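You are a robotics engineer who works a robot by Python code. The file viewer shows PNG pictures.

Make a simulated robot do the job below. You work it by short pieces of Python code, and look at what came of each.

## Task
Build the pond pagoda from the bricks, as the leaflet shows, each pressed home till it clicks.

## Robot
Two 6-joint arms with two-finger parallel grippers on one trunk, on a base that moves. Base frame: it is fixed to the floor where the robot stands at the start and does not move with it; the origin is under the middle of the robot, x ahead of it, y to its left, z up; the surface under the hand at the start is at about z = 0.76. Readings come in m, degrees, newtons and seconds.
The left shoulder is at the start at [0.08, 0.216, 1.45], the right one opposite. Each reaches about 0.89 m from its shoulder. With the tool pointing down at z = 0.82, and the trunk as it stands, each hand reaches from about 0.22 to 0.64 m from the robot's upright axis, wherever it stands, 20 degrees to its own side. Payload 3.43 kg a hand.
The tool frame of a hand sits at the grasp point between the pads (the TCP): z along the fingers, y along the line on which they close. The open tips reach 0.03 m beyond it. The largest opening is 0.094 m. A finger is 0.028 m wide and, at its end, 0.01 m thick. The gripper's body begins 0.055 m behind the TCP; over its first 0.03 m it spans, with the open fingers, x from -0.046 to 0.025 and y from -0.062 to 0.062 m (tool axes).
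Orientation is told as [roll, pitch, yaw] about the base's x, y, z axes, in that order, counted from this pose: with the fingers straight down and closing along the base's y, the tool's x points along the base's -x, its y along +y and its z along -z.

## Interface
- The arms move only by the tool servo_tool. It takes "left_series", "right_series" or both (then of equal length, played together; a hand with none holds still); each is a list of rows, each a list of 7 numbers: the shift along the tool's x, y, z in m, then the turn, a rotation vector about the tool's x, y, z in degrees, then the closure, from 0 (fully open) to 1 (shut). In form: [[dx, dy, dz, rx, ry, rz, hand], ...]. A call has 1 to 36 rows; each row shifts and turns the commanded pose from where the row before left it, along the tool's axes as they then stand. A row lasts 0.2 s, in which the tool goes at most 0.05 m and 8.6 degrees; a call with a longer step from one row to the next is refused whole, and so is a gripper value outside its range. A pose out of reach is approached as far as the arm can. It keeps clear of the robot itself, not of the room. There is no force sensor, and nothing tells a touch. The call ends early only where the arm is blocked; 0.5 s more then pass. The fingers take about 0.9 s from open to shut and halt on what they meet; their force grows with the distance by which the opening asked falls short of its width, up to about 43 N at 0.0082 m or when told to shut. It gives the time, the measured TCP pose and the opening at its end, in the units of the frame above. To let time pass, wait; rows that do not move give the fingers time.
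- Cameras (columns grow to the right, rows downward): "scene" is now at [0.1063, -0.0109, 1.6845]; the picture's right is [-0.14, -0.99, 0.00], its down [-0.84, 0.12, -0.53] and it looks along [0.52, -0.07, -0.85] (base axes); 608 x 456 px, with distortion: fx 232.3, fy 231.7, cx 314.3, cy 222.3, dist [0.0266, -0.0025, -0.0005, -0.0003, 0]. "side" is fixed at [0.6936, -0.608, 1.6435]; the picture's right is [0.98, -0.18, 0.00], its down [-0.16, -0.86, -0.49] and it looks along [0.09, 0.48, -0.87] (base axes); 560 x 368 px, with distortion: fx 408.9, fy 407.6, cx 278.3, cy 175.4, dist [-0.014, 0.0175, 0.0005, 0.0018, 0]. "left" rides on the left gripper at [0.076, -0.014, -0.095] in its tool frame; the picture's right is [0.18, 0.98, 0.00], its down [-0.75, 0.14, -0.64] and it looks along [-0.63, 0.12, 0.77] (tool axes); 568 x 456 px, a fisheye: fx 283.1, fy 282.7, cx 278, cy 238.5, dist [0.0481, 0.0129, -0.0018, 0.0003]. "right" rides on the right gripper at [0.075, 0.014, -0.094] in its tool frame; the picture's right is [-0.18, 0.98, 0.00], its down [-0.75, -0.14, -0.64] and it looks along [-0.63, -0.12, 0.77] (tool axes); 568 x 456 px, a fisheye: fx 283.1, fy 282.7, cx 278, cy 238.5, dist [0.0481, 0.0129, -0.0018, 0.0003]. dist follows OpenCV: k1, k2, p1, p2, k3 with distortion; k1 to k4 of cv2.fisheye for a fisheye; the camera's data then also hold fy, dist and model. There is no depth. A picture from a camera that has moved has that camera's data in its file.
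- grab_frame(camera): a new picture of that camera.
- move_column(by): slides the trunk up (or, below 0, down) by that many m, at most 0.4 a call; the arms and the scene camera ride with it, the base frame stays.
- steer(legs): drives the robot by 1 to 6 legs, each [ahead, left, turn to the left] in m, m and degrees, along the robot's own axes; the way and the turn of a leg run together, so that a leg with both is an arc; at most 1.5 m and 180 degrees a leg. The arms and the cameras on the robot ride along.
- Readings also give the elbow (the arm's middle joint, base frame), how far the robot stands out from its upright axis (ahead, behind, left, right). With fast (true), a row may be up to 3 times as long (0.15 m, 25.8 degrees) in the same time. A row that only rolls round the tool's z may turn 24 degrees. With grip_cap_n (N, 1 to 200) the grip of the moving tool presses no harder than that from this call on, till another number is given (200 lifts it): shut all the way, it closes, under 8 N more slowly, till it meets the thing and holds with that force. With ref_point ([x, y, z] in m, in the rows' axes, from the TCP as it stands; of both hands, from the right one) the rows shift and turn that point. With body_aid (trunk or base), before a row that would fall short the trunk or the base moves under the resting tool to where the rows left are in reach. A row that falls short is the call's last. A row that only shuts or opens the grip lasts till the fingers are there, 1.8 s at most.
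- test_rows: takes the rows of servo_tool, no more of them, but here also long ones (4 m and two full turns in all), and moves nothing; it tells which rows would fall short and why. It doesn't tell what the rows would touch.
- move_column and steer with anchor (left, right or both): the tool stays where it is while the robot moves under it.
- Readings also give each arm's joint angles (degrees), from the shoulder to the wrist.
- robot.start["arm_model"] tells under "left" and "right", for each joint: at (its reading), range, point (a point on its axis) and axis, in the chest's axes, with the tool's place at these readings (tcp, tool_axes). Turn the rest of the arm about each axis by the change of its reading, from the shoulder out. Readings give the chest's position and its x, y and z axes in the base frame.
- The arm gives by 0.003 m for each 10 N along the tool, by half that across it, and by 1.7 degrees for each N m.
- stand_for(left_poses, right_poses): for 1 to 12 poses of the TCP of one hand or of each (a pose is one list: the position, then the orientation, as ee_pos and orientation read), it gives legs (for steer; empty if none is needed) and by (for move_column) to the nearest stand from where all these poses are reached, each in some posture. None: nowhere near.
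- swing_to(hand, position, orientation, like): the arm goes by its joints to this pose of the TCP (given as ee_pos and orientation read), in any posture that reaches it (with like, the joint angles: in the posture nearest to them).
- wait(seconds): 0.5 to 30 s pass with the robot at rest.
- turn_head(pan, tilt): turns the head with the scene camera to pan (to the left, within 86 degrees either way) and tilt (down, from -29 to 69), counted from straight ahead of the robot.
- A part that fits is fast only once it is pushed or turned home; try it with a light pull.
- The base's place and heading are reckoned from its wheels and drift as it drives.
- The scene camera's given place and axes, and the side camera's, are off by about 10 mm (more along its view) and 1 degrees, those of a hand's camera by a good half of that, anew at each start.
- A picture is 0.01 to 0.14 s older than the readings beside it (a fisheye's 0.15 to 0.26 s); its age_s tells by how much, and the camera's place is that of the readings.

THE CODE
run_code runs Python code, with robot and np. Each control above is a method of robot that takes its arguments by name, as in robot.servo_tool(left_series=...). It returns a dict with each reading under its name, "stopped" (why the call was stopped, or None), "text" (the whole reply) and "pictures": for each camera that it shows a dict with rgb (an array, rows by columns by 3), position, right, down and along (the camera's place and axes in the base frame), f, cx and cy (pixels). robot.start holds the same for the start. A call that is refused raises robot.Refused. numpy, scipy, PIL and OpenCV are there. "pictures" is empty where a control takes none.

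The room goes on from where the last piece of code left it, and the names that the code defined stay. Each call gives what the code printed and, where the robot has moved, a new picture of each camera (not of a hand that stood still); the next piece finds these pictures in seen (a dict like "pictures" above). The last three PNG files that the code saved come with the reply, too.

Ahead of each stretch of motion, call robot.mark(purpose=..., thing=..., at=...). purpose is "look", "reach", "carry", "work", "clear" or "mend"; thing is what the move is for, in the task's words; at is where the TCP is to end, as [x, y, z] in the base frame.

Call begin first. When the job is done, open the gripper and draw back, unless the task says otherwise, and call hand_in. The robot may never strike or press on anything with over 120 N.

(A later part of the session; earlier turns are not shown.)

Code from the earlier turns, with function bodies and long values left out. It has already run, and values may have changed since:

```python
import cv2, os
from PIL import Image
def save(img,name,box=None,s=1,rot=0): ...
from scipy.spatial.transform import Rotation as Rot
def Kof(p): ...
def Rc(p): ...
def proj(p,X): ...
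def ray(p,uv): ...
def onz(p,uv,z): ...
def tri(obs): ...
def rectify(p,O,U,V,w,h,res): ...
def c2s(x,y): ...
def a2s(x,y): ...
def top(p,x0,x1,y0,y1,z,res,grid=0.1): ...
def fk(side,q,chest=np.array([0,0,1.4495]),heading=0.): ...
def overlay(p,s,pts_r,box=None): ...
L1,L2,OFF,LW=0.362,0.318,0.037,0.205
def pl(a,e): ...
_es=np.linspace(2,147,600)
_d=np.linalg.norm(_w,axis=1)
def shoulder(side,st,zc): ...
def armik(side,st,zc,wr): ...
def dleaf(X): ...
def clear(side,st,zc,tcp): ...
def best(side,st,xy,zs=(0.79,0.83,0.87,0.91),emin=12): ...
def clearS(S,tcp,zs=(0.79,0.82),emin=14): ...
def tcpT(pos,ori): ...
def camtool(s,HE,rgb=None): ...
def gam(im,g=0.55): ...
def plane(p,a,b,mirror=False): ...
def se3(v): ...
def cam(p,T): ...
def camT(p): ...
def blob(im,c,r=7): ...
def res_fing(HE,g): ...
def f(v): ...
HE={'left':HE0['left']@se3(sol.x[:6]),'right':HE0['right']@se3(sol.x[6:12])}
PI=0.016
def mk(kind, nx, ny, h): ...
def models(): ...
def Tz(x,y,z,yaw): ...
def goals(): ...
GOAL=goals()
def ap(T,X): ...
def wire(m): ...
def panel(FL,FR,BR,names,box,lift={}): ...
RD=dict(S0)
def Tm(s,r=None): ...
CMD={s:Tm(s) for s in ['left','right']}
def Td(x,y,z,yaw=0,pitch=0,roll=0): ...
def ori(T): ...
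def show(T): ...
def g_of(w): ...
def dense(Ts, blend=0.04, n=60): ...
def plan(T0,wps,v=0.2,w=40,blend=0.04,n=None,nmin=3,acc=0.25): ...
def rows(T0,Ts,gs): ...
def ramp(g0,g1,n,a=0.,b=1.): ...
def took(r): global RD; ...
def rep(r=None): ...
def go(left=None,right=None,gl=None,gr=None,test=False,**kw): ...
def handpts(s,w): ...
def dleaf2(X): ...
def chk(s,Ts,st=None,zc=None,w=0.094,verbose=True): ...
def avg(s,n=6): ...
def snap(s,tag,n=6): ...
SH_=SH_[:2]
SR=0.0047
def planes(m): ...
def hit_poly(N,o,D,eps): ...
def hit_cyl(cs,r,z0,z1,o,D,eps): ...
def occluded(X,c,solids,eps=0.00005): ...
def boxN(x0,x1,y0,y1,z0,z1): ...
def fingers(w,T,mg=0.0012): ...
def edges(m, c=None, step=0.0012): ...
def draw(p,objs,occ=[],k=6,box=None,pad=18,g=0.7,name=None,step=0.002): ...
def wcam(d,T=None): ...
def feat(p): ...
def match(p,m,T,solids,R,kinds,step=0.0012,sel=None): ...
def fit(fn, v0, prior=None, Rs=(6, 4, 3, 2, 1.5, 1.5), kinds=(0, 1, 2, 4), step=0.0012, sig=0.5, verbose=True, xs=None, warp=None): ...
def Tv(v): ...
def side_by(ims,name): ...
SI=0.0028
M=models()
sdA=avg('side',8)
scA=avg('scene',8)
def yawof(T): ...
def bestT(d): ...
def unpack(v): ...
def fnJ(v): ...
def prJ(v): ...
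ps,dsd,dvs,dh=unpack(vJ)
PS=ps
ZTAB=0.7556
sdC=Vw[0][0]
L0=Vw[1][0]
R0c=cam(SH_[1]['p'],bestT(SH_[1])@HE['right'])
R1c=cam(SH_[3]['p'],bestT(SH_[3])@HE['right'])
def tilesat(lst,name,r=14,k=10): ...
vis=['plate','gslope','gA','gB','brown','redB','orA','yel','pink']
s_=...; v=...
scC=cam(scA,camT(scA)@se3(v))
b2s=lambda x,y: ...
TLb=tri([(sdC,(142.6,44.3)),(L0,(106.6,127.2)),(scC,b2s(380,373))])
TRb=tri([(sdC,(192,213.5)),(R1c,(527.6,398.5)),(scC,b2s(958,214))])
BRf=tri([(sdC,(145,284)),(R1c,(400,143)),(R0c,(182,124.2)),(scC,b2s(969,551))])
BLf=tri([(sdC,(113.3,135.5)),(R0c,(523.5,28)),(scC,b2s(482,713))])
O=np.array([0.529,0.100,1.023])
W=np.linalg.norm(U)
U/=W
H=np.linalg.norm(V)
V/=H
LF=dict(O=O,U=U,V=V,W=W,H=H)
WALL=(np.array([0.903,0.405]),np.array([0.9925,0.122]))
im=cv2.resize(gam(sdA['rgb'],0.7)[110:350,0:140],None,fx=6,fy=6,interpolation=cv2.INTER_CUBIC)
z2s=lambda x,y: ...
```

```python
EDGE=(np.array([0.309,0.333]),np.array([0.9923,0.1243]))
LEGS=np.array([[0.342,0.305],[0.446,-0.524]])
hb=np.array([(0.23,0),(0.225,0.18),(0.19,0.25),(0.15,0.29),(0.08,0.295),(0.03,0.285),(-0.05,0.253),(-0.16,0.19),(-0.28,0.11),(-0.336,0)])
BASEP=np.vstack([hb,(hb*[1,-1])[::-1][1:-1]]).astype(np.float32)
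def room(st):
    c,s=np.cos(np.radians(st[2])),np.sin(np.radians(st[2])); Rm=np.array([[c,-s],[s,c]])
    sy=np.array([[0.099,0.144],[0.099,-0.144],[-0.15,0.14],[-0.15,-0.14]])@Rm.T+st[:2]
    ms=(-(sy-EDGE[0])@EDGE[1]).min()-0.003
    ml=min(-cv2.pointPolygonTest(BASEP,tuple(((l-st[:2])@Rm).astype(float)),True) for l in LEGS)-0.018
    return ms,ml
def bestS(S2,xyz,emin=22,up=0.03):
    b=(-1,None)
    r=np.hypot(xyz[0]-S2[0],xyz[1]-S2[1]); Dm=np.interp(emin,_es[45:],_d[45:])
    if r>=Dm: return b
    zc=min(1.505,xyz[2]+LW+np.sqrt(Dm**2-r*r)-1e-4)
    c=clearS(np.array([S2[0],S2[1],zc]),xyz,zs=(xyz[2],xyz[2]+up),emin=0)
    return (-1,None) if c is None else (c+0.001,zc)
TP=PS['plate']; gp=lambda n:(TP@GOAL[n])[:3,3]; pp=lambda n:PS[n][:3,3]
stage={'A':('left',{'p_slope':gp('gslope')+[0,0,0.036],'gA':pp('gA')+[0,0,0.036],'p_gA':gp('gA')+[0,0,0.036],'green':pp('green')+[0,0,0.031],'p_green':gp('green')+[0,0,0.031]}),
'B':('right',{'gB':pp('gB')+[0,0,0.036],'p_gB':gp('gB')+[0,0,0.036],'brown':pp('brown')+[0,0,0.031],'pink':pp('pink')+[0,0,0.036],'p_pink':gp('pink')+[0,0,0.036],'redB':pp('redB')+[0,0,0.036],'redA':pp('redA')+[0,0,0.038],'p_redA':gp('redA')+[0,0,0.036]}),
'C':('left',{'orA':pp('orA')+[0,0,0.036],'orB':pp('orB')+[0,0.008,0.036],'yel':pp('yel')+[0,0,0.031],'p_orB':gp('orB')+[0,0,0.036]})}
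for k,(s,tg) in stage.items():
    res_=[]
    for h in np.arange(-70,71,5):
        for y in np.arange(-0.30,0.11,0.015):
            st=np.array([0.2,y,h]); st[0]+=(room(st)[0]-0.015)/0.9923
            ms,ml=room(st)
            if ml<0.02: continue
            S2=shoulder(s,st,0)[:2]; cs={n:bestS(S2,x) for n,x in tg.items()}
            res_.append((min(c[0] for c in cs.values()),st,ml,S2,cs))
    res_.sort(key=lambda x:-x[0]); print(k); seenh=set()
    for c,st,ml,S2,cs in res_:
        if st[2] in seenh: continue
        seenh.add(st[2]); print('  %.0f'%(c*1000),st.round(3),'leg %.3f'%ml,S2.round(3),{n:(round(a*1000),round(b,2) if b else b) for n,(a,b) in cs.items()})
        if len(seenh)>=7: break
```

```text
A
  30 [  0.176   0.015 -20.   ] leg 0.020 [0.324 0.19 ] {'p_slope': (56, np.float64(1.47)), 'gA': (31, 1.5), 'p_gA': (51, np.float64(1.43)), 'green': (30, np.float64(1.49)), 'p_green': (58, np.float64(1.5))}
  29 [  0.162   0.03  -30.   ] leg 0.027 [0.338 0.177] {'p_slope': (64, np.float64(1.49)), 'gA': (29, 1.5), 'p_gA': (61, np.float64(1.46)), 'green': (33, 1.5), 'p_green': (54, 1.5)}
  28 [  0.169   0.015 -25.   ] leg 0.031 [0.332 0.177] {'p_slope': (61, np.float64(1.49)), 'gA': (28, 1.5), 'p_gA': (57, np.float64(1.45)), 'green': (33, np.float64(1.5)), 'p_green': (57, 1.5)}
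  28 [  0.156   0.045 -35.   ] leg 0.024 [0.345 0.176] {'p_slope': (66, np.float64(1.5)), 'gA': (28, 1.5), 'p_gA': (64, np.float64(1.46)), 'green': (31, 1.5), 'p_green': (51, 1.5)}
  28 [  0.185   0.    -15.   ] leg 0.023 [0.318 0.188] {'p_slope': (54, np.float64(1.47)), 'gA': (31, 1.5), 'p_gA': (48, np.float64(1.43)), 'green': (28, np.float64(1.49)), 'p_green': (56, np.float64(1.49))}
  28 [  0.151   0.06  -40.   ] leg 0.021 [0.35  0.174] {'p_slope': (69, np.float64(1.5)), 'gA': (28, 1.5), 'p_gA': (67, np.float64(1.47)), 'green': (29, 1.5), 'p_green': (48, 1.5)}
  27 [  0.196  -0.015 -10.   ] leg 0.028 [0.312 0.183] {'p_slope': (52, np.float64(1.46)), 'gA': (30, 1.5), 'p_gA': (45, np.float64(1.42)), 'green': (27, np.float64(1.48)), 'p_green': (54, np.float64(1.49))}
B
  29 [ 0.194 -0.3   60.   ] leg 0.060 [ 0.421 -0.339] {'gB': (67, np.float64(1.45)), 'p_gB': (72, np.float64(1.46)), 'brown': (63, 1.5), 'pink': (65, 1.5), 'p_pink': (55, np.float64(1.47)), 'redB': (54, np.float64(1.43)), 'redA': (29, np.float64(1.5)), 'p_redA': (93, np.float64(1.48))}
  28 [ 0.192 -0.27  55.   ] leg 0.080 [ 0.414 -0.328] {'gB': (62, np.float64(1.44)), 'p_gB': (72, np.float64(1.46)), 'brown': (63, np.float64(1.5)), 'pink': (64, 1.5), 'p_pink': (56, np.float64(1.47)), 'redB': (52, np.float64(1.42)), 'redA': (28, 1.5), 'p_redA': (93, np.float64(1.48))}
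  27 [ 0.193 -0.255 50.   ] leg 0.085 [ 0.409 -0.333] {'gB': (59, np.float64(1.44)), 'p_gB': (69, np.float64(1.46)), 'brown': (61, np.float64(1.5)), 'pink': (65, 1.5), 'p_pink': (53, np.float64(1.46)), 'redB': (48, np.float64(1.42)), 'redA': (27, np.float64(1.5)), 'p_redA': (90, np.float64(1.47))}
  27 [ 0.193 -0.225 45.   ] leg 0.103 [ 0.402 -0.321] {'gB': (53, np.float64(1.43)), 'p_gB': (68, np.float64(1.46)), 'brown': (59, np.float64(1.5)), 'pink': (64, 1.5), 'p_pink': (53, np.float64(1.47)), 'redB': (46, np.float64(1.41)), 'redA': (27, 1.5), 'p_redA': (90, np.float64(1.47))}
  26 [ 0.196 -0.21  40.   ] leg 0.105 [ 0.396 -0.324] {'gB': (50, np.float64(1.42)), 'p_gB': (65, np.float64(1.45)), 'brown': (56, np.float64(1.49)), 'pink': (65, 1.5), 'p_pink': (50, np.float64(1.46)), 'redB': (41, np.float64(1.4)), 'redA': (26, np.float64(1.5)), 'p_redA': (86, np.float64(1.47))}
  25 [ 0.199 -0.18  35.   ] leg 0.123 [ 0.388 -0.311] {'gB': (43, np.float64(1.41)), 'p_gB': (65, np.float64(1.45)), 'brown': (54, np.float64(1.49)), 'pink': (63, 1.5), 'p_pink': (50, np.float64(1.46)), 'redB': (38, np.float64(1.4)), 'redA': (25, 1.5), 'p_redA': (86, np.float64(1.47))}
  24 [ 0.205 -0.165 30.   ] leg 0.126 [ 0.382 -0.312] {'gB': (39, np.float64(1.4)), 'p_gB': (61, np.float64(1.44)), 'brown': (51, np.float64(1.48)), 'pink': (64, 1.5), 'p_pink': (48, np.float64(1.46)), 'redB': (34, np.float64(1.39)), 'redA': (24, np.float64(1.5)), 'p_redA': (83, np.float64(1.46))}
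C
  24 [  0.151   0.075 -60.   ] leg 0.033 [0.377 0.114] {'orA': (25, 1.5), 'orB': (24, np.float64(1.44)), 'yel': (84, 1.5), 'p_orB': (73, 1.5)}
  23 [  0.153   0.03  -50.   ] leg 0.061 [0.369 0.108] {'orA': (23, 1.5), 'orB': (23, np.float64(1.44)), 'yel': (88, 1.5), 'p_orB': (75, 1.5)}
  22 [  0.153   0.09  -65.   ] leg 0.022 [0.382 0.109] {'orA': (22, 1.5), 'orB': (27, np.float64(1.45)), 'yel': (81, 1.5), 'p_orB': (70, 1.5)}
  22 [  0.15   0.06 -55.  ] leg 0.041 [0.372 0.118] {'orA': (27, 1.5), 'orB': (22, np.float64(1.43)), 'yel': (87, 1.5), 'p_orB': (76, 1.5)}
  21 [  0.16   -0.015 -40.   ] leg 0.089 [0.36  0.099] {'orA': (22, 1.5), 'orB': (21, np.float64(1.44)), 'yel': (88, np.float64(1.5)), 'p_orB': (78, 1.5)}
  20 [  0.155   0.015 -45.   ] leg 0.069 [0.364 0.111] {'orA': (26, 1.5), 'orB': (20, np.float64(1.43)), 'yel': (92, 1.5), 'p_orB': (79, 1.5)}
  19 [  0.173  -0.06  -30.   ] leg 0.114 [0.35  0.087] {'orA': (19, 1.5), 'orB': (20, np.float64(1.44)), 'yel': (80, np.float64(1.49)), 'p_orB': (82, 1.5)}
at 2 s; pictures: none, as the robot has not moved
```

```python
Tgr=Td(0.5704,0.2911,0.7915,-11.6)
pL=plan(CMD['left'],[Td(0.5704,0.2911,0.82,-11.6),Tgr],v=0.12,blend=0.02); chk('left',pL)
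go(pL)
d=snap('left','at gslope open')
go([CMD['left']],gl=g_of(0.018))
d1=snap('left','at gslope closed')
for x in (d,d1): print(show(x['cmd']),show(x['T']),show(x['Tpic']))
pc=wcam(d)
v,s_=fit(lambda v:[(pc,[(M['gslope'],Tv(v))],fingers(d['w'],d['cmd']))],[0.5635,0.2925,0.755,np.radians(-11.5)]); print(v,np.degrees(v[3]),s_)
a=draw(pc,[(M['gslope'],Tv(v))],fingers(d['w'],d['cmd']),k=6)
pc=wcam(d1)
v,s_=fit(lambda v:[(pc,[(M['gslope'],Tv(v))],fingers(d1['w'],d1['cmd']))],v); print(v,np.degrees(v[3]),s_)
b=draw(pc,[(M['gslope'],Tv(v))],fingers(d1['w'],d1['cmd']),k=6); side_by([a,b],'a.png')
```

```text
left clear mm arm 142 hand 140 wall 290 | elbow 32.0..57.7 wristpitch max 83 yaw 9..9
t 4.0 stopped None chest [-0.0001, 0.0005, 1.4495] base [-0.0021, -0.0029, 0.1]
  left ([0.5706, 0.2909, 0.7928], [-0.1, 0.3, -11.7]) w 0.0592 err mm [ 0.2 -0.2  1.3] [-0.04  0.31 -0.1 ] [8.6, 31.7, 0.0, 34.2, 0.1, -66.2, -20.4]
  right ([0.3718, -0.4595, 0.9643], [0.2, 0.0, -14.7]) w 0.0941 err mm [ 1.8  0.5 -0.7] [ 0.19 -0.05  0.3 ] [40.2, 5.3, 0.0, 105.5, 0.1, -110.8, -25.4]
t 5.2 stopped None chest [0.0, 0.0006, 1.4495] base [-0.0021, -0.0029, 0.1]
  left ([0.5696, 0.2918, 0.7914], [-0.1, 0.3, -11.7]) w 0.0305 err mm [-0.8  0.7 -0.1] [-0.04  0.31 -0.1 ] [8.7, 31.4, 0.0, 34.9, 0.1, -66.6, -20.5]
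  right ([0.3718, -0.4595, 0.9643], [0.0, 0.0, -14.8]) w 0.0941 err mm [ 1.8  0.5 -0.7] [0.  0.  0.2] [40.2, 5.3, 0.0, 105.5, 0.1, -110.8, -25.4]
([0.5704, 0.2911, 0.7915], [0.0, 0.0, -11.6]) ([0.5706, 0.2909, 0.7928], [-0.1, 0.3, -11.7]) ([0.5686, 0.2899, 0.7905], [-0.26, 0.1, -11.73])
([0.5704, 0.2911, 0.7915], [0.0, 0.0, -11.6]) ([0.5696, 0.2918, 0.7914], [-0.1, 0.3, -11.7]) ([0.5672, 0.2906, 0.7922], [-0.25, 0.3, -11.73])
fit [(0, 0, 199, 0.48)]
[ 0.5634  0.2923  0.7555 -0.196 ] -11.228440384404271 [0.0003 0.0001 0.0005 0.0063]
fit [(0, 0, 140, 0.3)]
[ 0.5635  0.2928  0.7549 -0.2041] -11.694734220968991 [0.0003 0.0002 0.0005 0.009 ]
at 5 s; pictures: scene, left, side, a.png
```

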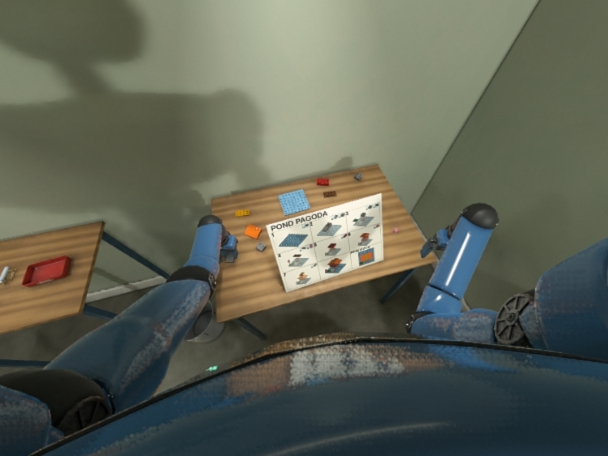

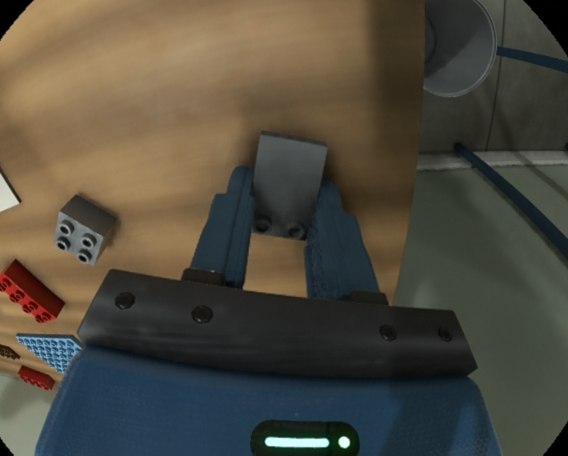

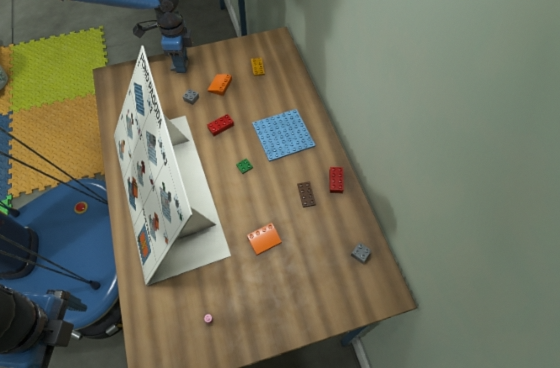

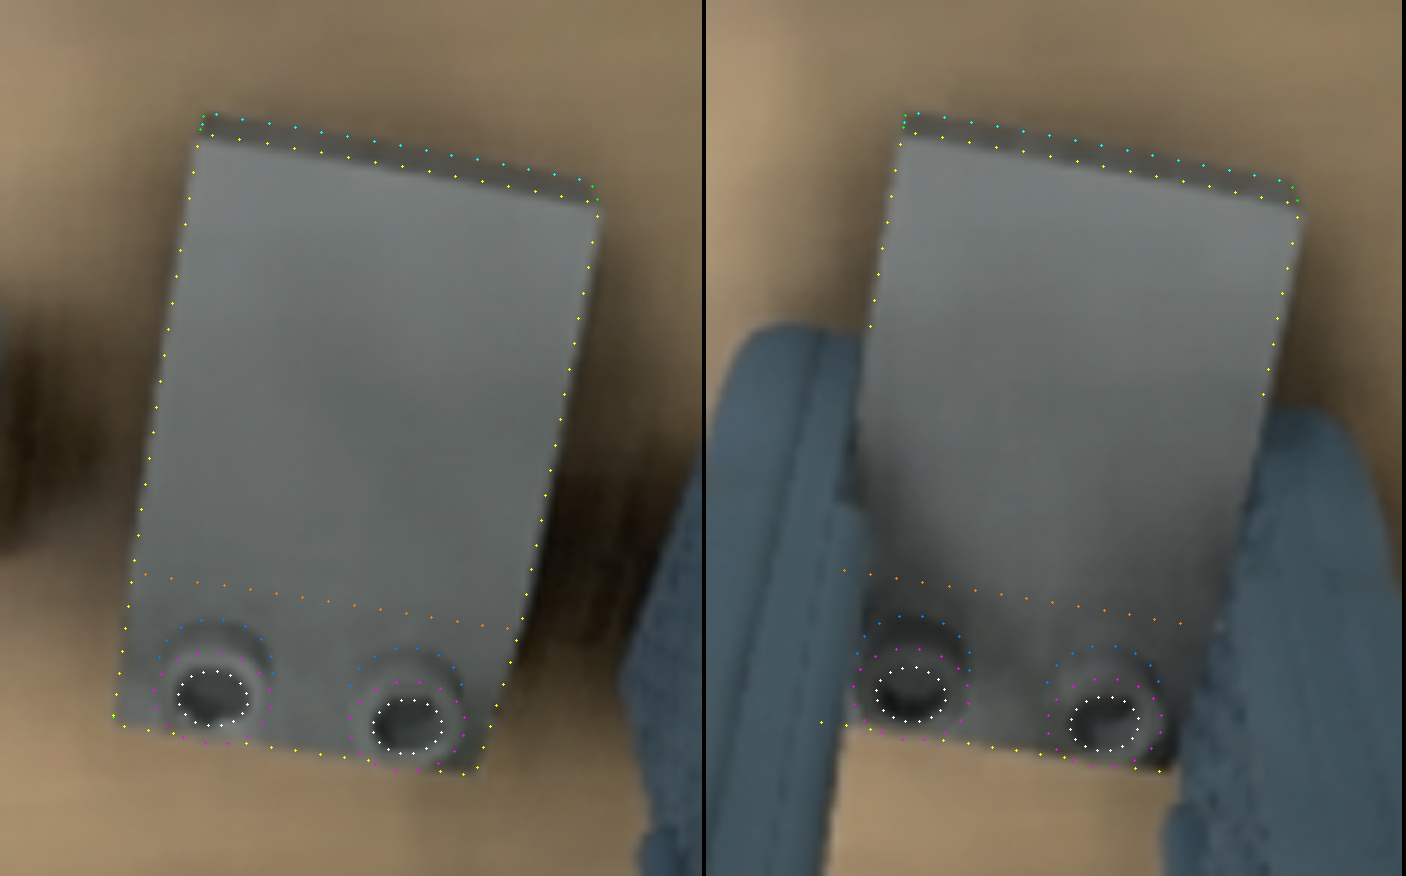

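```python
def base_now():
    ax=RD['chest axes'][0]; return np.array([RD['chest position'][0],RD['chest position'][1],np.degrees(np.arctan2(ax[1],ax[0]))])
def TB(st): return Tz(st[0],st[1],0,st[2])
def leg_to(st0,st1):
    D=np.linalg.inv(TB(st0))@TB(st1); th=np.radians(st1[2]-st0[2])
    if abs(th)<1e-6: return [float(D[0,3]),float(D[1,3]),0.]
    Vm=np.array([[np.sin(th),-(1-np.cos(th))],[1-np.cos(th),np.sin(th)]])/th; a=np.linalg.solve(Vm,D[:2,3]); return [float(a[0]),float(a[1]),float(np.degrees(th))]
def along_leg(st0,leg,n=20):
    out=[]
    for t in np.linspace(1e-6,1,n):
        th=np.radians(leg[2])*t+1e-12; Vm=np.array([[np.sin(th),-(1-np.cos(th))],[1-np.cos(th),np.sin(th)]])/th
        p=ap(TB(st0),np.r_[Vm@np.array(leg[:2])*t,0])[0]; out.append(np.array([p[0],p[1],st0[2]+np.degrees(th)]))
    return out
def chk_drive(st0,legs,Ts,zc=None):
    rel={s:np.linalg.inv(TB(st0))@T for s,T in Ts.items()}; sts=[]; st=st0
    for l in legs: sts+=along_leg(st,l); st=sts[-1]
    rm=np.array([room(x) for x in sts]); print('end',st,'stay margin %.3f leg margin %.3f'%tuple(rm.min(0)))
    for s in Ts:
        o=np.vstack([chk(s,[TB(x)@rel[s]],x,zc,verbose=False) for x in sts]); print(s,(o[:,:3].min(0)*1000).round(),'ends',show(TB(st)@rel[s]))
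stA=np.array([0.19,-0.028,-12.]); leg=leg_to(np.zeros(3),stA); print(leg,room(stA),room(np.array([leg[0],leg[1],-12])))
Tl=Td(0.565,0.275,0.885,15)
pL=plan(CMD['left'],[Td(0.5704,0.2911,0.835,-11.6),Tl],v=0.15,blend=0.025); chk('left',pL,w=0.032)
chk_drive(np.zeros(3),[leg],{'left':Tl,'right':CMD['right']})
```

```text
[0.19223711713877353, -0.00800082016869546, -12.000000000000002] (np.float64(0.01920671780705556), 0.04432822716621879) (np.float64(0.01450092841721946), 0.024322082829024438)
left clear mm arm 142 hand 117 wall 290 | elbow 35.5..66.7 wristpitch max 89 yaw 7..9
end [  0.19   -0.028 -12.   ] stay margin 0.019 leg margin 0.040
left [43. 91. 86.] ends ([0.7998, 0.1235, 0.885], [0.0, 0.0, 3.0])
right [240. 152. 504.] ends ([0.4563, -0.5549, 0.965], [0.0, 0.0, -27.0])
at 5 s; pictures: none, as the robot has not moved
```

```python
robot.mark(purpose='carry',thing='grey slope brick',at=[0.778,-0.008,0.798])
go(pL)
d=snap('left','lifted gslope')
B0=base_now(); rel={s:np.linalg.inv(TB(np.zeros(3)))@CMD[s] for s in CMD}
r=took(robot.steer(legs=[leg])); print(r['text'])
B1=base_now(); print(B0,B1)
for s in CMD: CMD[s]=TB(B1)@np.linalg.inv(TB(B0))@CMD[s]
rep()
d=snap('left','after drive A')
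```

```text
t 7.1 stopped None chest [-0.0001, 0.0006, 1.4495] base [-0.0021, -0.0029, 0.1]
  left ([0.5655, 0.2742, 0.887], [0.2, 0.2, 14.9]) w 0.0305 err mm [ 0.5 -0.8  2. ] [ 0.14  0.24 -0.1 ] [6.9, 22.2, 0.0, 67.9, -0.2, -90.3, 8.0]
  right ([0.3717, -0.4595, 0.9643], [0.0, 0.0, -14.8]) w 0.0941 err mm [ 1.7  0.5 -0.7] [0.  0.  0.2] [40.2, 5.3, 0.0, 105.5, 0.1, -110.8, -25.4]
clock: 9.9
left_ee_pos: [0.802, 0.1231, 0.8853]
left_orientation: [0.2, 0.2, 2.8]
left_gripper_width: 0.0305
left_joint angles: [6.8, 22.2, 0.0, 67.8, -0.2, -90.2, 8.0]
left_elbow: [0.4852, 0.1473, 1.1277]
right_ee_pos: [0.458, -0.5555, 0.965]
right_orientation: [0.1, 0.0, -26.8]
right_gripper_width: 0.0941
right_joint angles: [40.2, 5.3, 0.0, 105.5, 0.2, -110.8, -25.4]
right_elbow: [0.2679, -0.3094, 1.0926]
trunk travel left (down, up): [-0.781, 0.059]
robot x, y, heading: [0.1897, -0.0284, -11.7]
stands out: [0.615, 0.383, 0.338, 0.525]
chest position: [0.1928, -0.0271, 1.4493]
chest axes: [[0.978, -0.2085, -0.0012], [0.2085, 0.978, 0.0001], [0.0012, -0.0004, 1.0]]
head pan, tilt: [-8.2, 58.2]
[-0.0001  0.0006  0.    ] [  0.1928  -0.0271 -12.0347]
t 9.9 stopped None chest [0.1928, -0.0271, 1.4493] base [0.1897, -0.0284, -11.7]
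  left ([0.802, 0.1231, 0.8853], [0.2, 0.2, 2.8]) w 0.0305 err mm [-0.7 -0.3  0.3] [ 0.19  0.21 -0.17] [6.8, 22.2, 0.0, 67.8, -0.2, -90.2, 8.0]
  right ([0.458, -0.5555, 0.965], [0.1, 0.0, -26.8]) w 0.0941 err mm [-0.7 -0.8  0. ] [ 0.09 -0.05  0.23] [40.2, 5.3, 0.0, 105.5, 0.2, -110.8, -25.4]
at 10 s; pictures: scene, right, left, side
```

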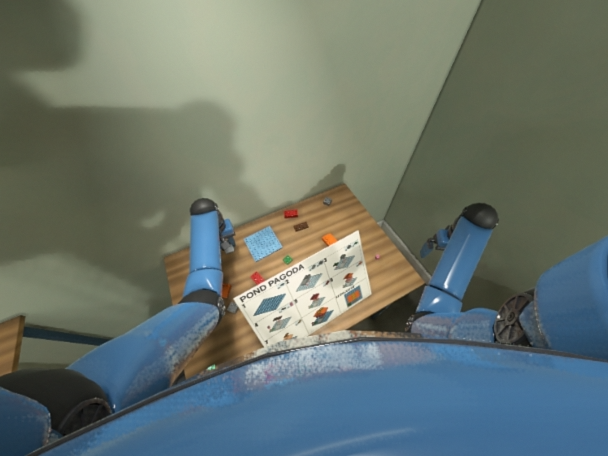

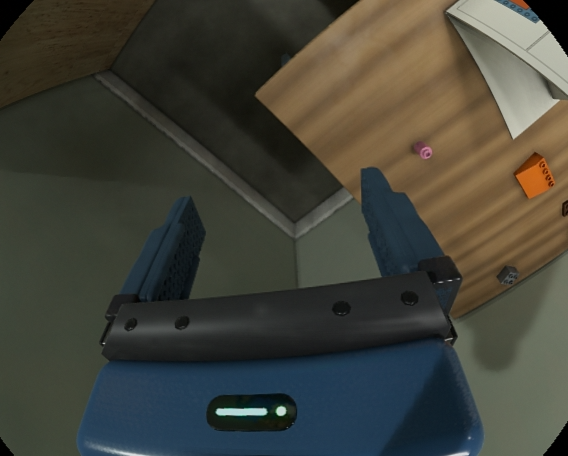

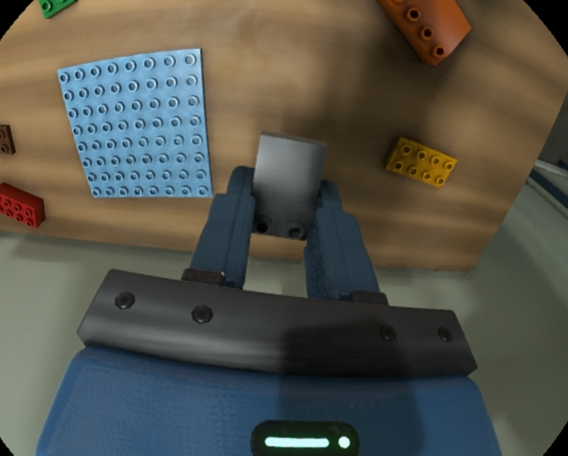

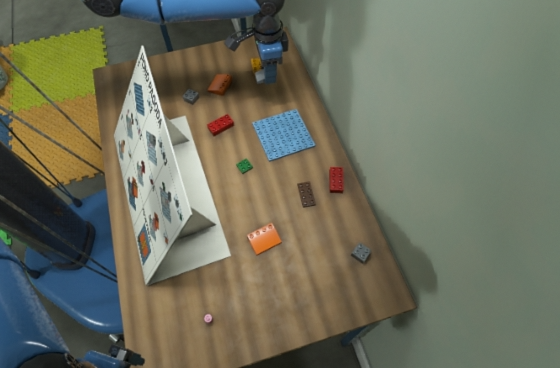

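```python
def fingers(w,T,mg=0.001):
    o=[(boxN(-0.046,0.0245+mg,-0.046,0.046,-0.09,-0.055+mg),T),(boxN(-0.046,0.03,-0.05,0.05,-0.12,-0.072),T)]
    for a,b,x,z0,z1 in [(w/2-mg*0.5,w/2+0.0105+mg,0.014,-0.06,0.03+mg),(w/2-mg*0.5,w/2+0.0155+mg,0.014,-0.06,0.005+mg),(w/2,w/2+0.018+mg,0.016,-0.07,-0.043)]:
        o+=[(boxN(-x-mg,x+mg,a,b,z0,z1),T),(boxN(-x-mg,x+mg,-b,-a,z0,z1),T)]
    return o
def maskview(d):
    p=camtool(d['s'],HE[d['s']],d['p']['rgb']); yy,xx=np.mgrid[0:456,0:568]; D=ray(p,np.c_[xx.ravel(),yy.ravel()])
    m=occluded(p['position']+D*0.4,p['position'],fingers(d['w'],np.eye(4))).reshape(456,568)
    im=cv2.resize(gam(p['rgb']),None,fx=2,fy=2); cs,_=cv2.findContours(cv2.resize(m.astype(np.uint8),None,fx=2,fy=2),cv2.RETR_LIST,cv2.CHAIN_APPROX_NONE); cv2.drawContours(im,cs,-1,(255,255,0),1); return im[250:800,100:1000]
Image.fromarray(np.vstack([maskview(d),maskview(SH_[3])])).save('b.png')
LIP=0.0064; M=models()
pc=wcam(d); oc=fingers(d['w'],d['cmd'])
v,s_=fit(lambda v:[(pc,[(M['plate'],Tv(v))],oc)],[0.8171,0.0002,0.755,np.radians(11.1)],Rs=(8,6,4,3,2,1.5)); print(v,np.degrees(v[3]),s_)
Tp=Tv(v)
def warp(v,m,X,K):
    X=X.copy(); h=m['h']; st=K>=3
    c=(np.floor(X[:,:2]/PI)+.5)*PI; rad=X[:,:2]-c
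    X[st,:2]=(c+rad*np.where(K==4,1+v[8]/SI,1+v[9]/SR)[:,None])[st]
    X[~st,:2]*=1+v[10]/0.064
    X[K==1,2]-=v[6]; X[(K==3)|(K==4),2]+=v[7]; return X
v,s_=fit(lambda v:[(pc,[(M['plate'],Tp@se3(v[:6]))],oc)],np.zeros(11),Rs=(2,1.5,1.2),kinds=(0,1,3,4,5),warp=warp); print(v,s_)
draw(pc,[(M['plate'],Tp@se3(v[:6]))],oc,k=7,name='a.png',pad=8);
```

```text
fit [(0, 0, 1602, 0.28)]
[0.8226 0.0006 0.7559 0.1975] 11.318532560905966 [0.0001 0.0001 0.0003 0.0014]
fit [(0, 0, 3096, 0.16)]
[ 0.0002 -0.0003 -0.0002 -0.0035 -0.0112  0.0009 -0.0016 -0.0007 -0.0001 -0.      0.0002] [0.0001 0.0002 0.0004 0.0029 0.0031 0.0013 0.0007 0.0002 0.0001 0.0001 0.0001]
at 10 s; pictures: b.png, a.png
```

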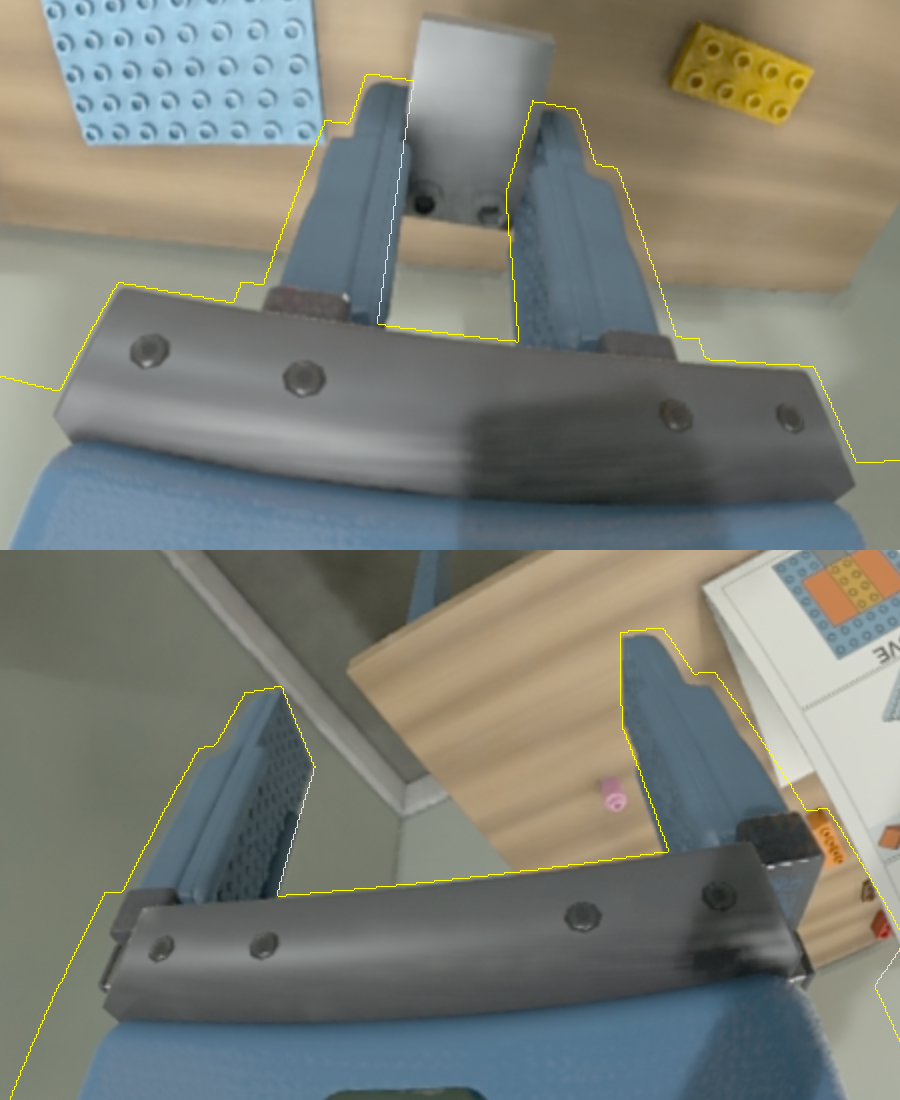

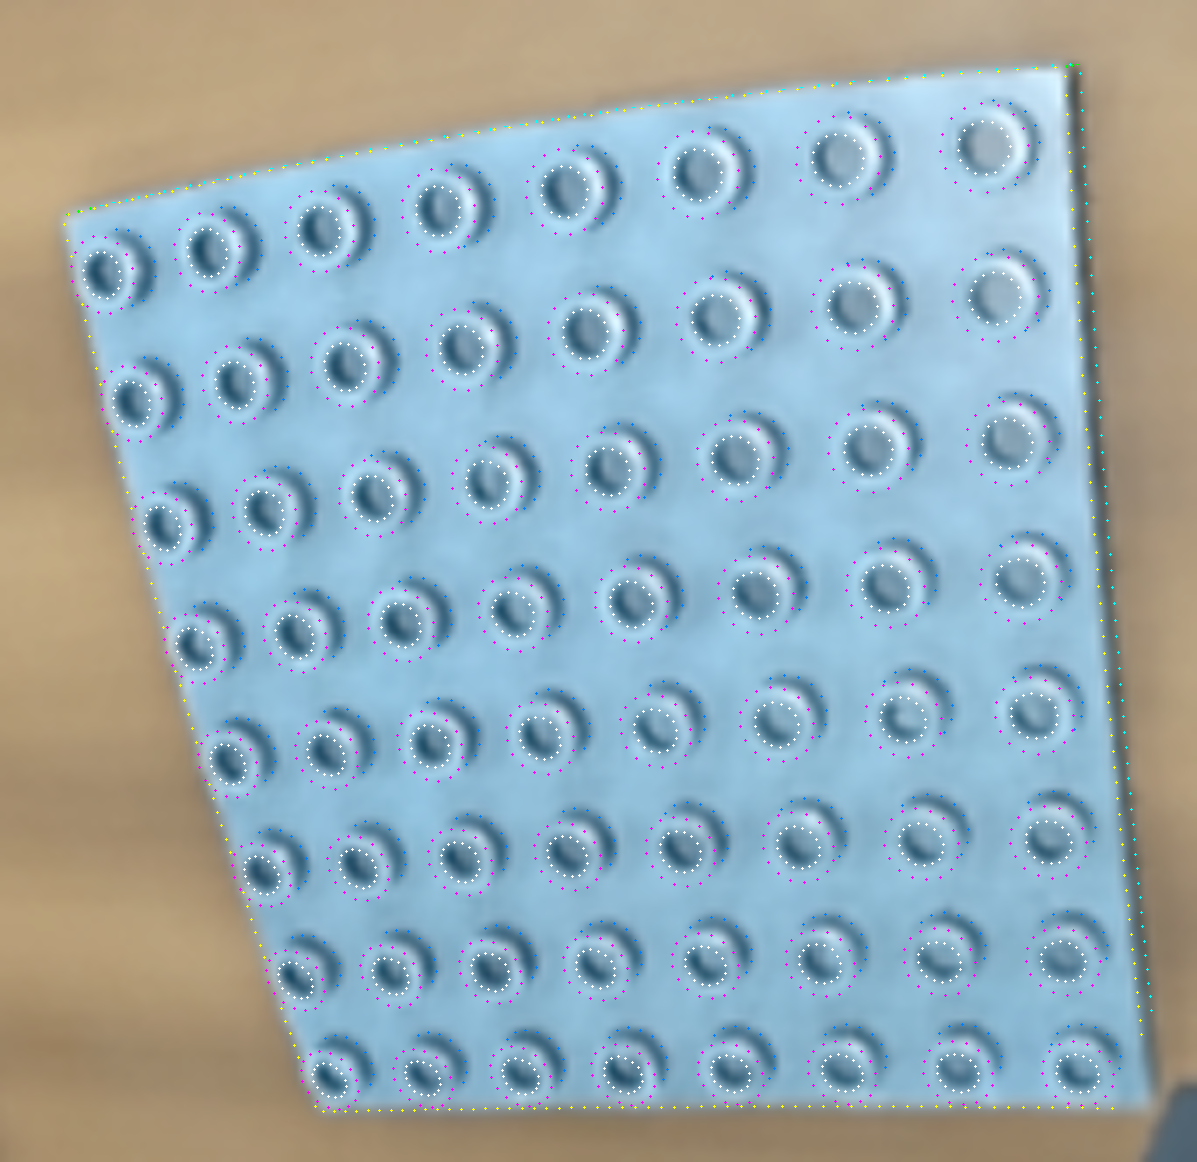

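```python
SH=0.0038; GAP=0.0001; SI=0.0027; M=models()
def inhand(d,n,T0,kinds=(0,1,2,4),tilt=0.01,Rs=(3,2,1.5,1.2),show_=None):
    p=cam(d['p'],HE[d['s']]); oc=fingers(d['w'],np.eye(4),0.0002)
    v,s_=fit(lambda v:[(p,[(M[n],T0@se3(v))],oc)],np.zeros(6),prior=lambda v:v[3:5]/tilt,Rs=Rs,kinds=kinds)
    T=T0@se3(v)
    if show_: draw(p,[(M[n],T)],oc,k=None,name=show_)
    print('in hand',n,(T[:3,3]*1000).round(2),'rot',np.degrees(Rot.from_matrix(np.diag([-1.,1,-1])@T[:3,:3]).as_euler('xyz')).round(2),'sd',(s_[:3]*1000).round(2)); return T
T0=np.linalg.inv(d1['cmd'])@Tz(0.5635,0.2925,0.7552,-11.6)
for x in [d1,SH_[-2],SH_[-1]]: TH=inhand(x,'gslope',T0,tilt=0.004)
v,s_=fit(lambda v:[(pc,[(M['plate'],Tp@se3(v))],oc)],np.zeros(6),Rs=(2,1.5,1.2),kinds=(0,3,4,5)); print(v,s_,(Tp@se3(v))[:3,3])
Tp6=Tp@se3(v); Tp=Tz(*Tp6[:3,3],yawof(Tp6))
# odometry drift: bring the map into the present frame
def shift_map(Tnew):
    global LF,WALL,EDGE,LEGS
    D=Tz(Tnew[0,3],Tnew[1,3],0,yawof(Tnew))@np.linalg.inv(Tz(PS['plate'][0,3],PS['plate'][1,3],0,yawof(PS['plate'])))
    for n in PS: PS[n]=D@PS[n]
    LF=dict(LF,O=ap(D,LF['O'])[0],U=D[:3,:3]@LF['U'],V=D[:3,:3]@LF['V'])
    WALL=(ap(D,np.r_[WALL[0],0])[0,:2],D[:2,:2]@WALL[1]); EDGE=(ap(D,np.r_[EDGE[0],0])[0,:2],D[:2,:2]@EDGE[1]); LEGS=ap(D,np.c_[LEGS,[0,0]])[:,:2]
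shift_map(Tp)
def level(T): return Td(*T[:3,3],ori(T)[2])
def up(T,dz,dx=0,dy=0): T=T.copy(); T[:3,3]+=[dx,dy,dz]; return T
Tt=Tp@GOAL['gslope']@np.linalg.inv(TH); print(show(Tt)); Tt=level(Tt)
_chk=chk
def chk(s,Ts,st=None,zc=None,w=0.094,verbose=True): return _chk(s,Ts,base_now() if st is None else st,zc,w,verbose)
pL=plan(CMD['left'],[up(Tt,0.045),up(Tt,0.013)],v=0.15,blend=0.03); chk('left',pL,w=0.032); chk('left',[up(Tt,-0.01)]); print(len(pL))
```

```text
fit [(0, 0, 147, 0.18)]
in hand gslope [ 7.11  0.3  36.64] rot [ 0.01  0.01 -0.09] sd [0.24 0.19 0.5 ]
fit [(0, 0, 146, 0.19)]
in hand gslope [ 7.14  0.4  36.65] rot [0.01 0.02 0.08] sd [0.24 0.18 0.47]
fit [(0, 0, 147, 0.2)]
in hand gslope [ 7.11  0.39 36.72] rot [ 0.01  0.02 -0.01] sd [0.24 0.18 0.47]
fit [(0, 0, 2910, 0.17)]
[ 0.0001 -0.0002  0.0001 -0.003  -0.0108  0.0012] [0.0001 0.0002 0.0003 0.0028 0.003  0.0014] [0.8227 0.0004 0.7559]
([0.7906, -0.0065, 0.799], [-0.01, -0.02, 11.4])
left clear mm arm 31 hand 151 wall 89 | elbow 39.5..67.3 wristpitch max 90 yaw -8..6
left clear mm arm 62 hand 150 wall 117 | elbow 24.4..24.4 wristpitch max 61 yaw -8..-8
9
at 10 s; pictures: none, as the robot has not moved
```

```python
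go(pL)
d=snap('left','hover place gslope')
BUILT=[]
def locate(d,held=None,T0=None,Rs=(4,3,2,1.5,1.2),tilt=None,name='a.png',extra=[]):
    T0=PS['plate'] if T0 is None else T0
    pc=wcam(d); oc=fingers(d['w'],d['cmd'])+([(M[held[0]],d['cmd']@held[1])] if held else [])+extra
    fn=lambda v:[(pc,[(M[n],T0@se3(v)@GOAL[n]) for n in ['plate']+BUILT],oc)]
    v,s_=fit(fn,np.zeros(6),prior=lambda v:v[3:5]/(tilt or 0.02),Rs=Rs,kinds=(0,2,3,4,5),step=0.0016)
    T=T0@se3(v); print('plate',T[:3,3].round(5),'yaw %.2f'%yawof(T),'tilt',np.degrees(v[3:5]).round(2),'sd',(s_[:3]*1000).round(2))
    if name: draw(pc,fn(v)[0][1]+([(M[held[0]],d['cmd']@held[1])] if held else []),fingers(d['w'],d['cmd']),k=None,name=name,pad=6)
    return T
TH=inhand(d,'gslope',TH,tilt=0.004)
T6=locate(d,('gslope',TH))
def offs(d,T6,n,TH):
    E=np.linalg.inv(T6@GOAL[n])@d['cmd']@TH; print('brick rel. to its seat mm',(E[:3,3]*1000).round(2),'deg',np.degrees(Rot.from_matrix(E[:3,:3]).as_euler('xyz')).round(2)); return E
E=offs(d,T6,'gslope',TH)
```

```text
t 12.0 stopped None chest [0.1932, -0.028, 1.4484] base [0.1896, -0.0284, -11.7]
  left ([0.7897, -0.0058, 0.8115], [0.2, 0.2, 11.4]) w 0.0305 err mm [-0.9  0.7 -0.5] [ 0.16  0.24 -0.  ] [-8.0, 30.8, 0.0, 39.8, 0.0, -70.9, 31.5]
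  right ([0.4589, -0.5555, 0.9648], [0.1, 0.0, -26.8]) w 0.0941 err mm [ 0.2 -0.8 -0.2] [ 0.09 -0.05  0.23] [40.2, 5.3, 0.0, 105.5, 0.1, -110.8, -25.4]
fit [(0, 0, 145, 0.24)]
in hand gslope [ 7.08  0.38 36.68] rot [ 0.01  0.04 -0.2 ] sd [0.25 0.19 0.49]
fit [(0, 0, 1298, 0.22)]
plate [0.8217 0.     0.7567] yaw 11.68 tilt [ 0.02 -0.56] sd [0.11 0.07 0.15]
brick rel. to its seat mm [ 1.24  0.35 12.68] deg [-0.02  0.6  -0.47]
at 12 s; pictures: scene, left, side, a.png
```

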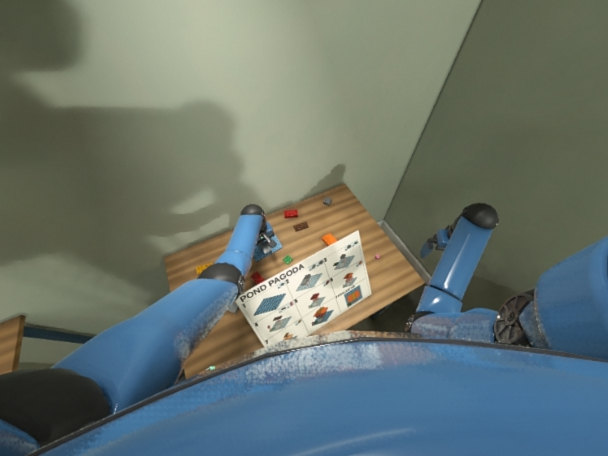

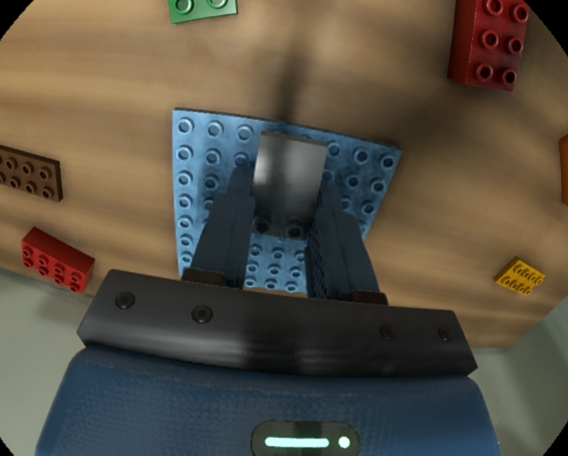

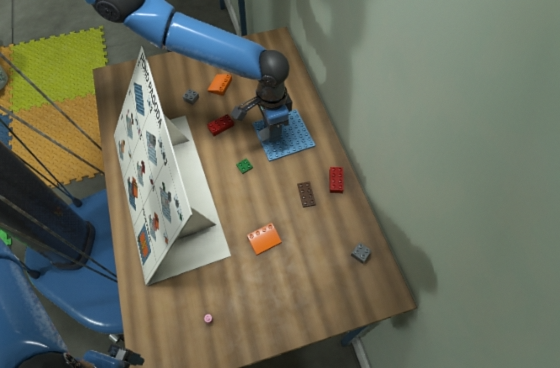

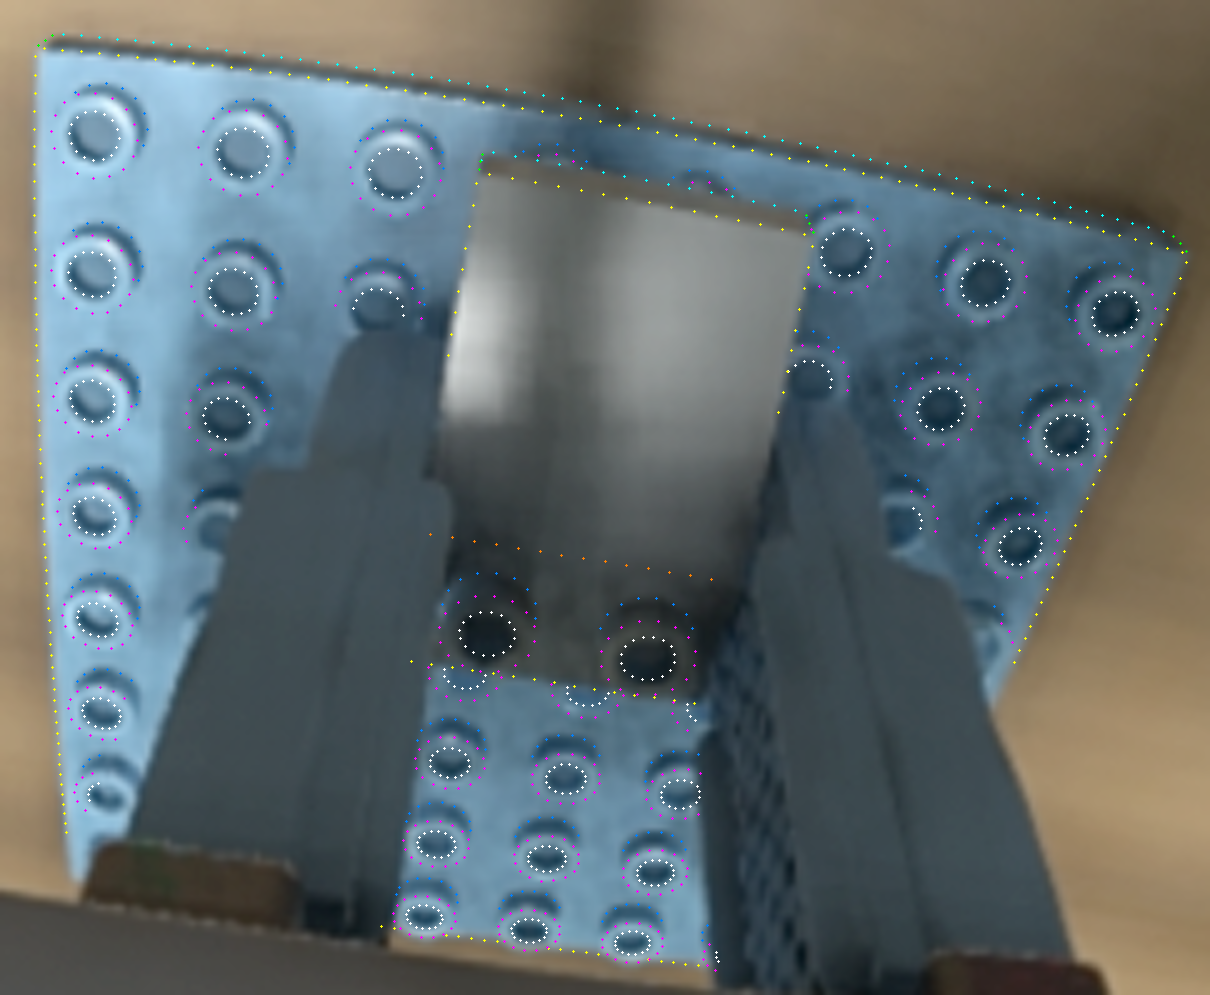

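```python
def relevel(s,d,T6):
    # turn the camera model about the fingertips so that the plate looks level
    n=d['cmd'][:3,:3].T@T6[:3,2]; z=d['cmd'][:3,:3].T@np.array([0,0,1.]); rv=np.cross(n,z)
    A=np.eye(4); A[:3,:3]=Rot.from_rotvec(rv).as_matrix(); c=np.array([0,0,0.03]); A[:3,3]=c-A[:3,:3]@c
    HE[s]=A@HE[s]; print('relevel',np.degrees(rv)); return A
HEf={s:HE[s].copy() for s in HE}
A=relevel('left',d,T6)
THs=[inhand(x,'gslope',TH,tilt=0.003) for x in [d1,SH_[-3],SH_[-2],SH_[-1]]]
def meanT(Ts):
    T=np.eye(4); T[:3,3]=np.mean([t[:3,3] for t in Ts],0); T[:3,:3]=Rot.from_matrix([t[:3,:3] for t in Ts]).mean().as_matrix(); return T
TH=meanT(THs)
T6=locate(d,('gslope',TH),name=None); E=offs(d,T6,'gslope',TH)
T6b=locate(SH_[-2],('gslope',TH),name=None)
Tt=level(T6@GOAL['gslope']@np.linalg.inv(TH)); print(show(Tt),show(CMD['left']))
```

```text
relevel [0.0256 0.5592 0.    ]
fit [(0, 0, 144, 0.18)]
in hand gslope [ 7.01  0.32 36.76] rot [ 0.01  0.05 -0.06] sd [0.24 0.19 0.51]
fit [(0, 0, 144, 0.2)]
in hand gslope [ 7.05  0.45 36.74] rot [0.01 0.06 0.14] sd [0.23 0.18 0.49]
fit [(0, 0, 145, 0.2)]
in hand gslope [ 7.03  0.44 36.78] rot [0.01 0.06 0.05] sd [0.24 0.18 0.48]
fit [(0, 0, 145, 0.27)]
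in hand gslope [ 7.    0.42 36.72] rot [ 0.01  0.06 -0.18] sd [0.26 0.19 0.52]
fit [(0, 0, 1246, 0.22)]
plate [ 0.8215 -0.      0.7563] yaw 11.68 tilt [-0.01  0.01] sd [0.11 0.07 0.16]
brick rel. to its seat mm [ 1.37  0.38 12.54] deg [ 0.02  0.05 -0.29]
fit [(0, 0, 2809, 0.17)]
plate [0.8218 0.0003 0.7558] yaw 11.39 tilt [-0.12 -0.07] sd [0.1  0.17 0.28]
([0.7893, -0.0071, 0.7995], [0.0, 0.0, 11.69]) ([0.7906, -0.0065, 0.812], [0.0, 0.0, 11.4])
at 12 s; pictures: none, as the robot has not moved
```

```python
robot.mark(purpose='work',thing='grey slope brick',at=Tt[:3,3].round(4).tolist())
go([up(Tt,0.009),up(Tt,0.0055),up(Tt,0.003),up(Tt,0.001),up(Tt,0.0)])
def status(n,TH,s,name='a.png',tag=''):
    d=snap(s,'press '+n+tag); TH2=inhand(d,n,TH,tilt=0.01); T6=locate(d,(n,TH2),name=name,tilt=0.01); E=offs(d,T6,n,TH2); return d,TH2,T6
PS['plate']=Tz(*T6[:3,3],yawof(T6))
d,TH2,T62=status('gslope',TH,'left')
```

```text
t 13.1 stopped None chest [0.191, -0.0273, 1.4491] base [0.1896, -0.0284, -11.7]
  left ([0.7883, -0.0069, 0.8024], [0.1, 0.1, 11.4]) w 0.0305 err mm [-1.   0.2  2.9] [ 0.08  0.12 -0.29] [-8.2, 32.5, 0.0, 34.9, 0.0, -67.6, 31.6]
  right ([0.458, -0.5544, 0.9666], [0.1, -0.1, -26.8]) w 0.0941 err mm [-0.7  0.3  1.6] [ 0.04 -0.13  0.23] [40.2, 5.3, 0.0, 105.5, 0.1, -110.8, -25.4]
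fit [(0, 0, 149, 0.16)]
in hand gslope [ 7.3   0.31 35.79] rot [ 0.01  0.07 -0.28] sd [0.26 0.22 0.49]
fit [(0, 0, 1089, 0.21)]
plate [0.8224 0.0001 0.7536] yaw 11.50 tilt [-0.04 -0.05] sd [0.11 0.07 0.15]
brick rel. to its seat mm [-1.17 -0.19  3.77] deg [ 0.04  0.12 -0.08]
at 13 s; pictures: scene, left, side, a.png
```

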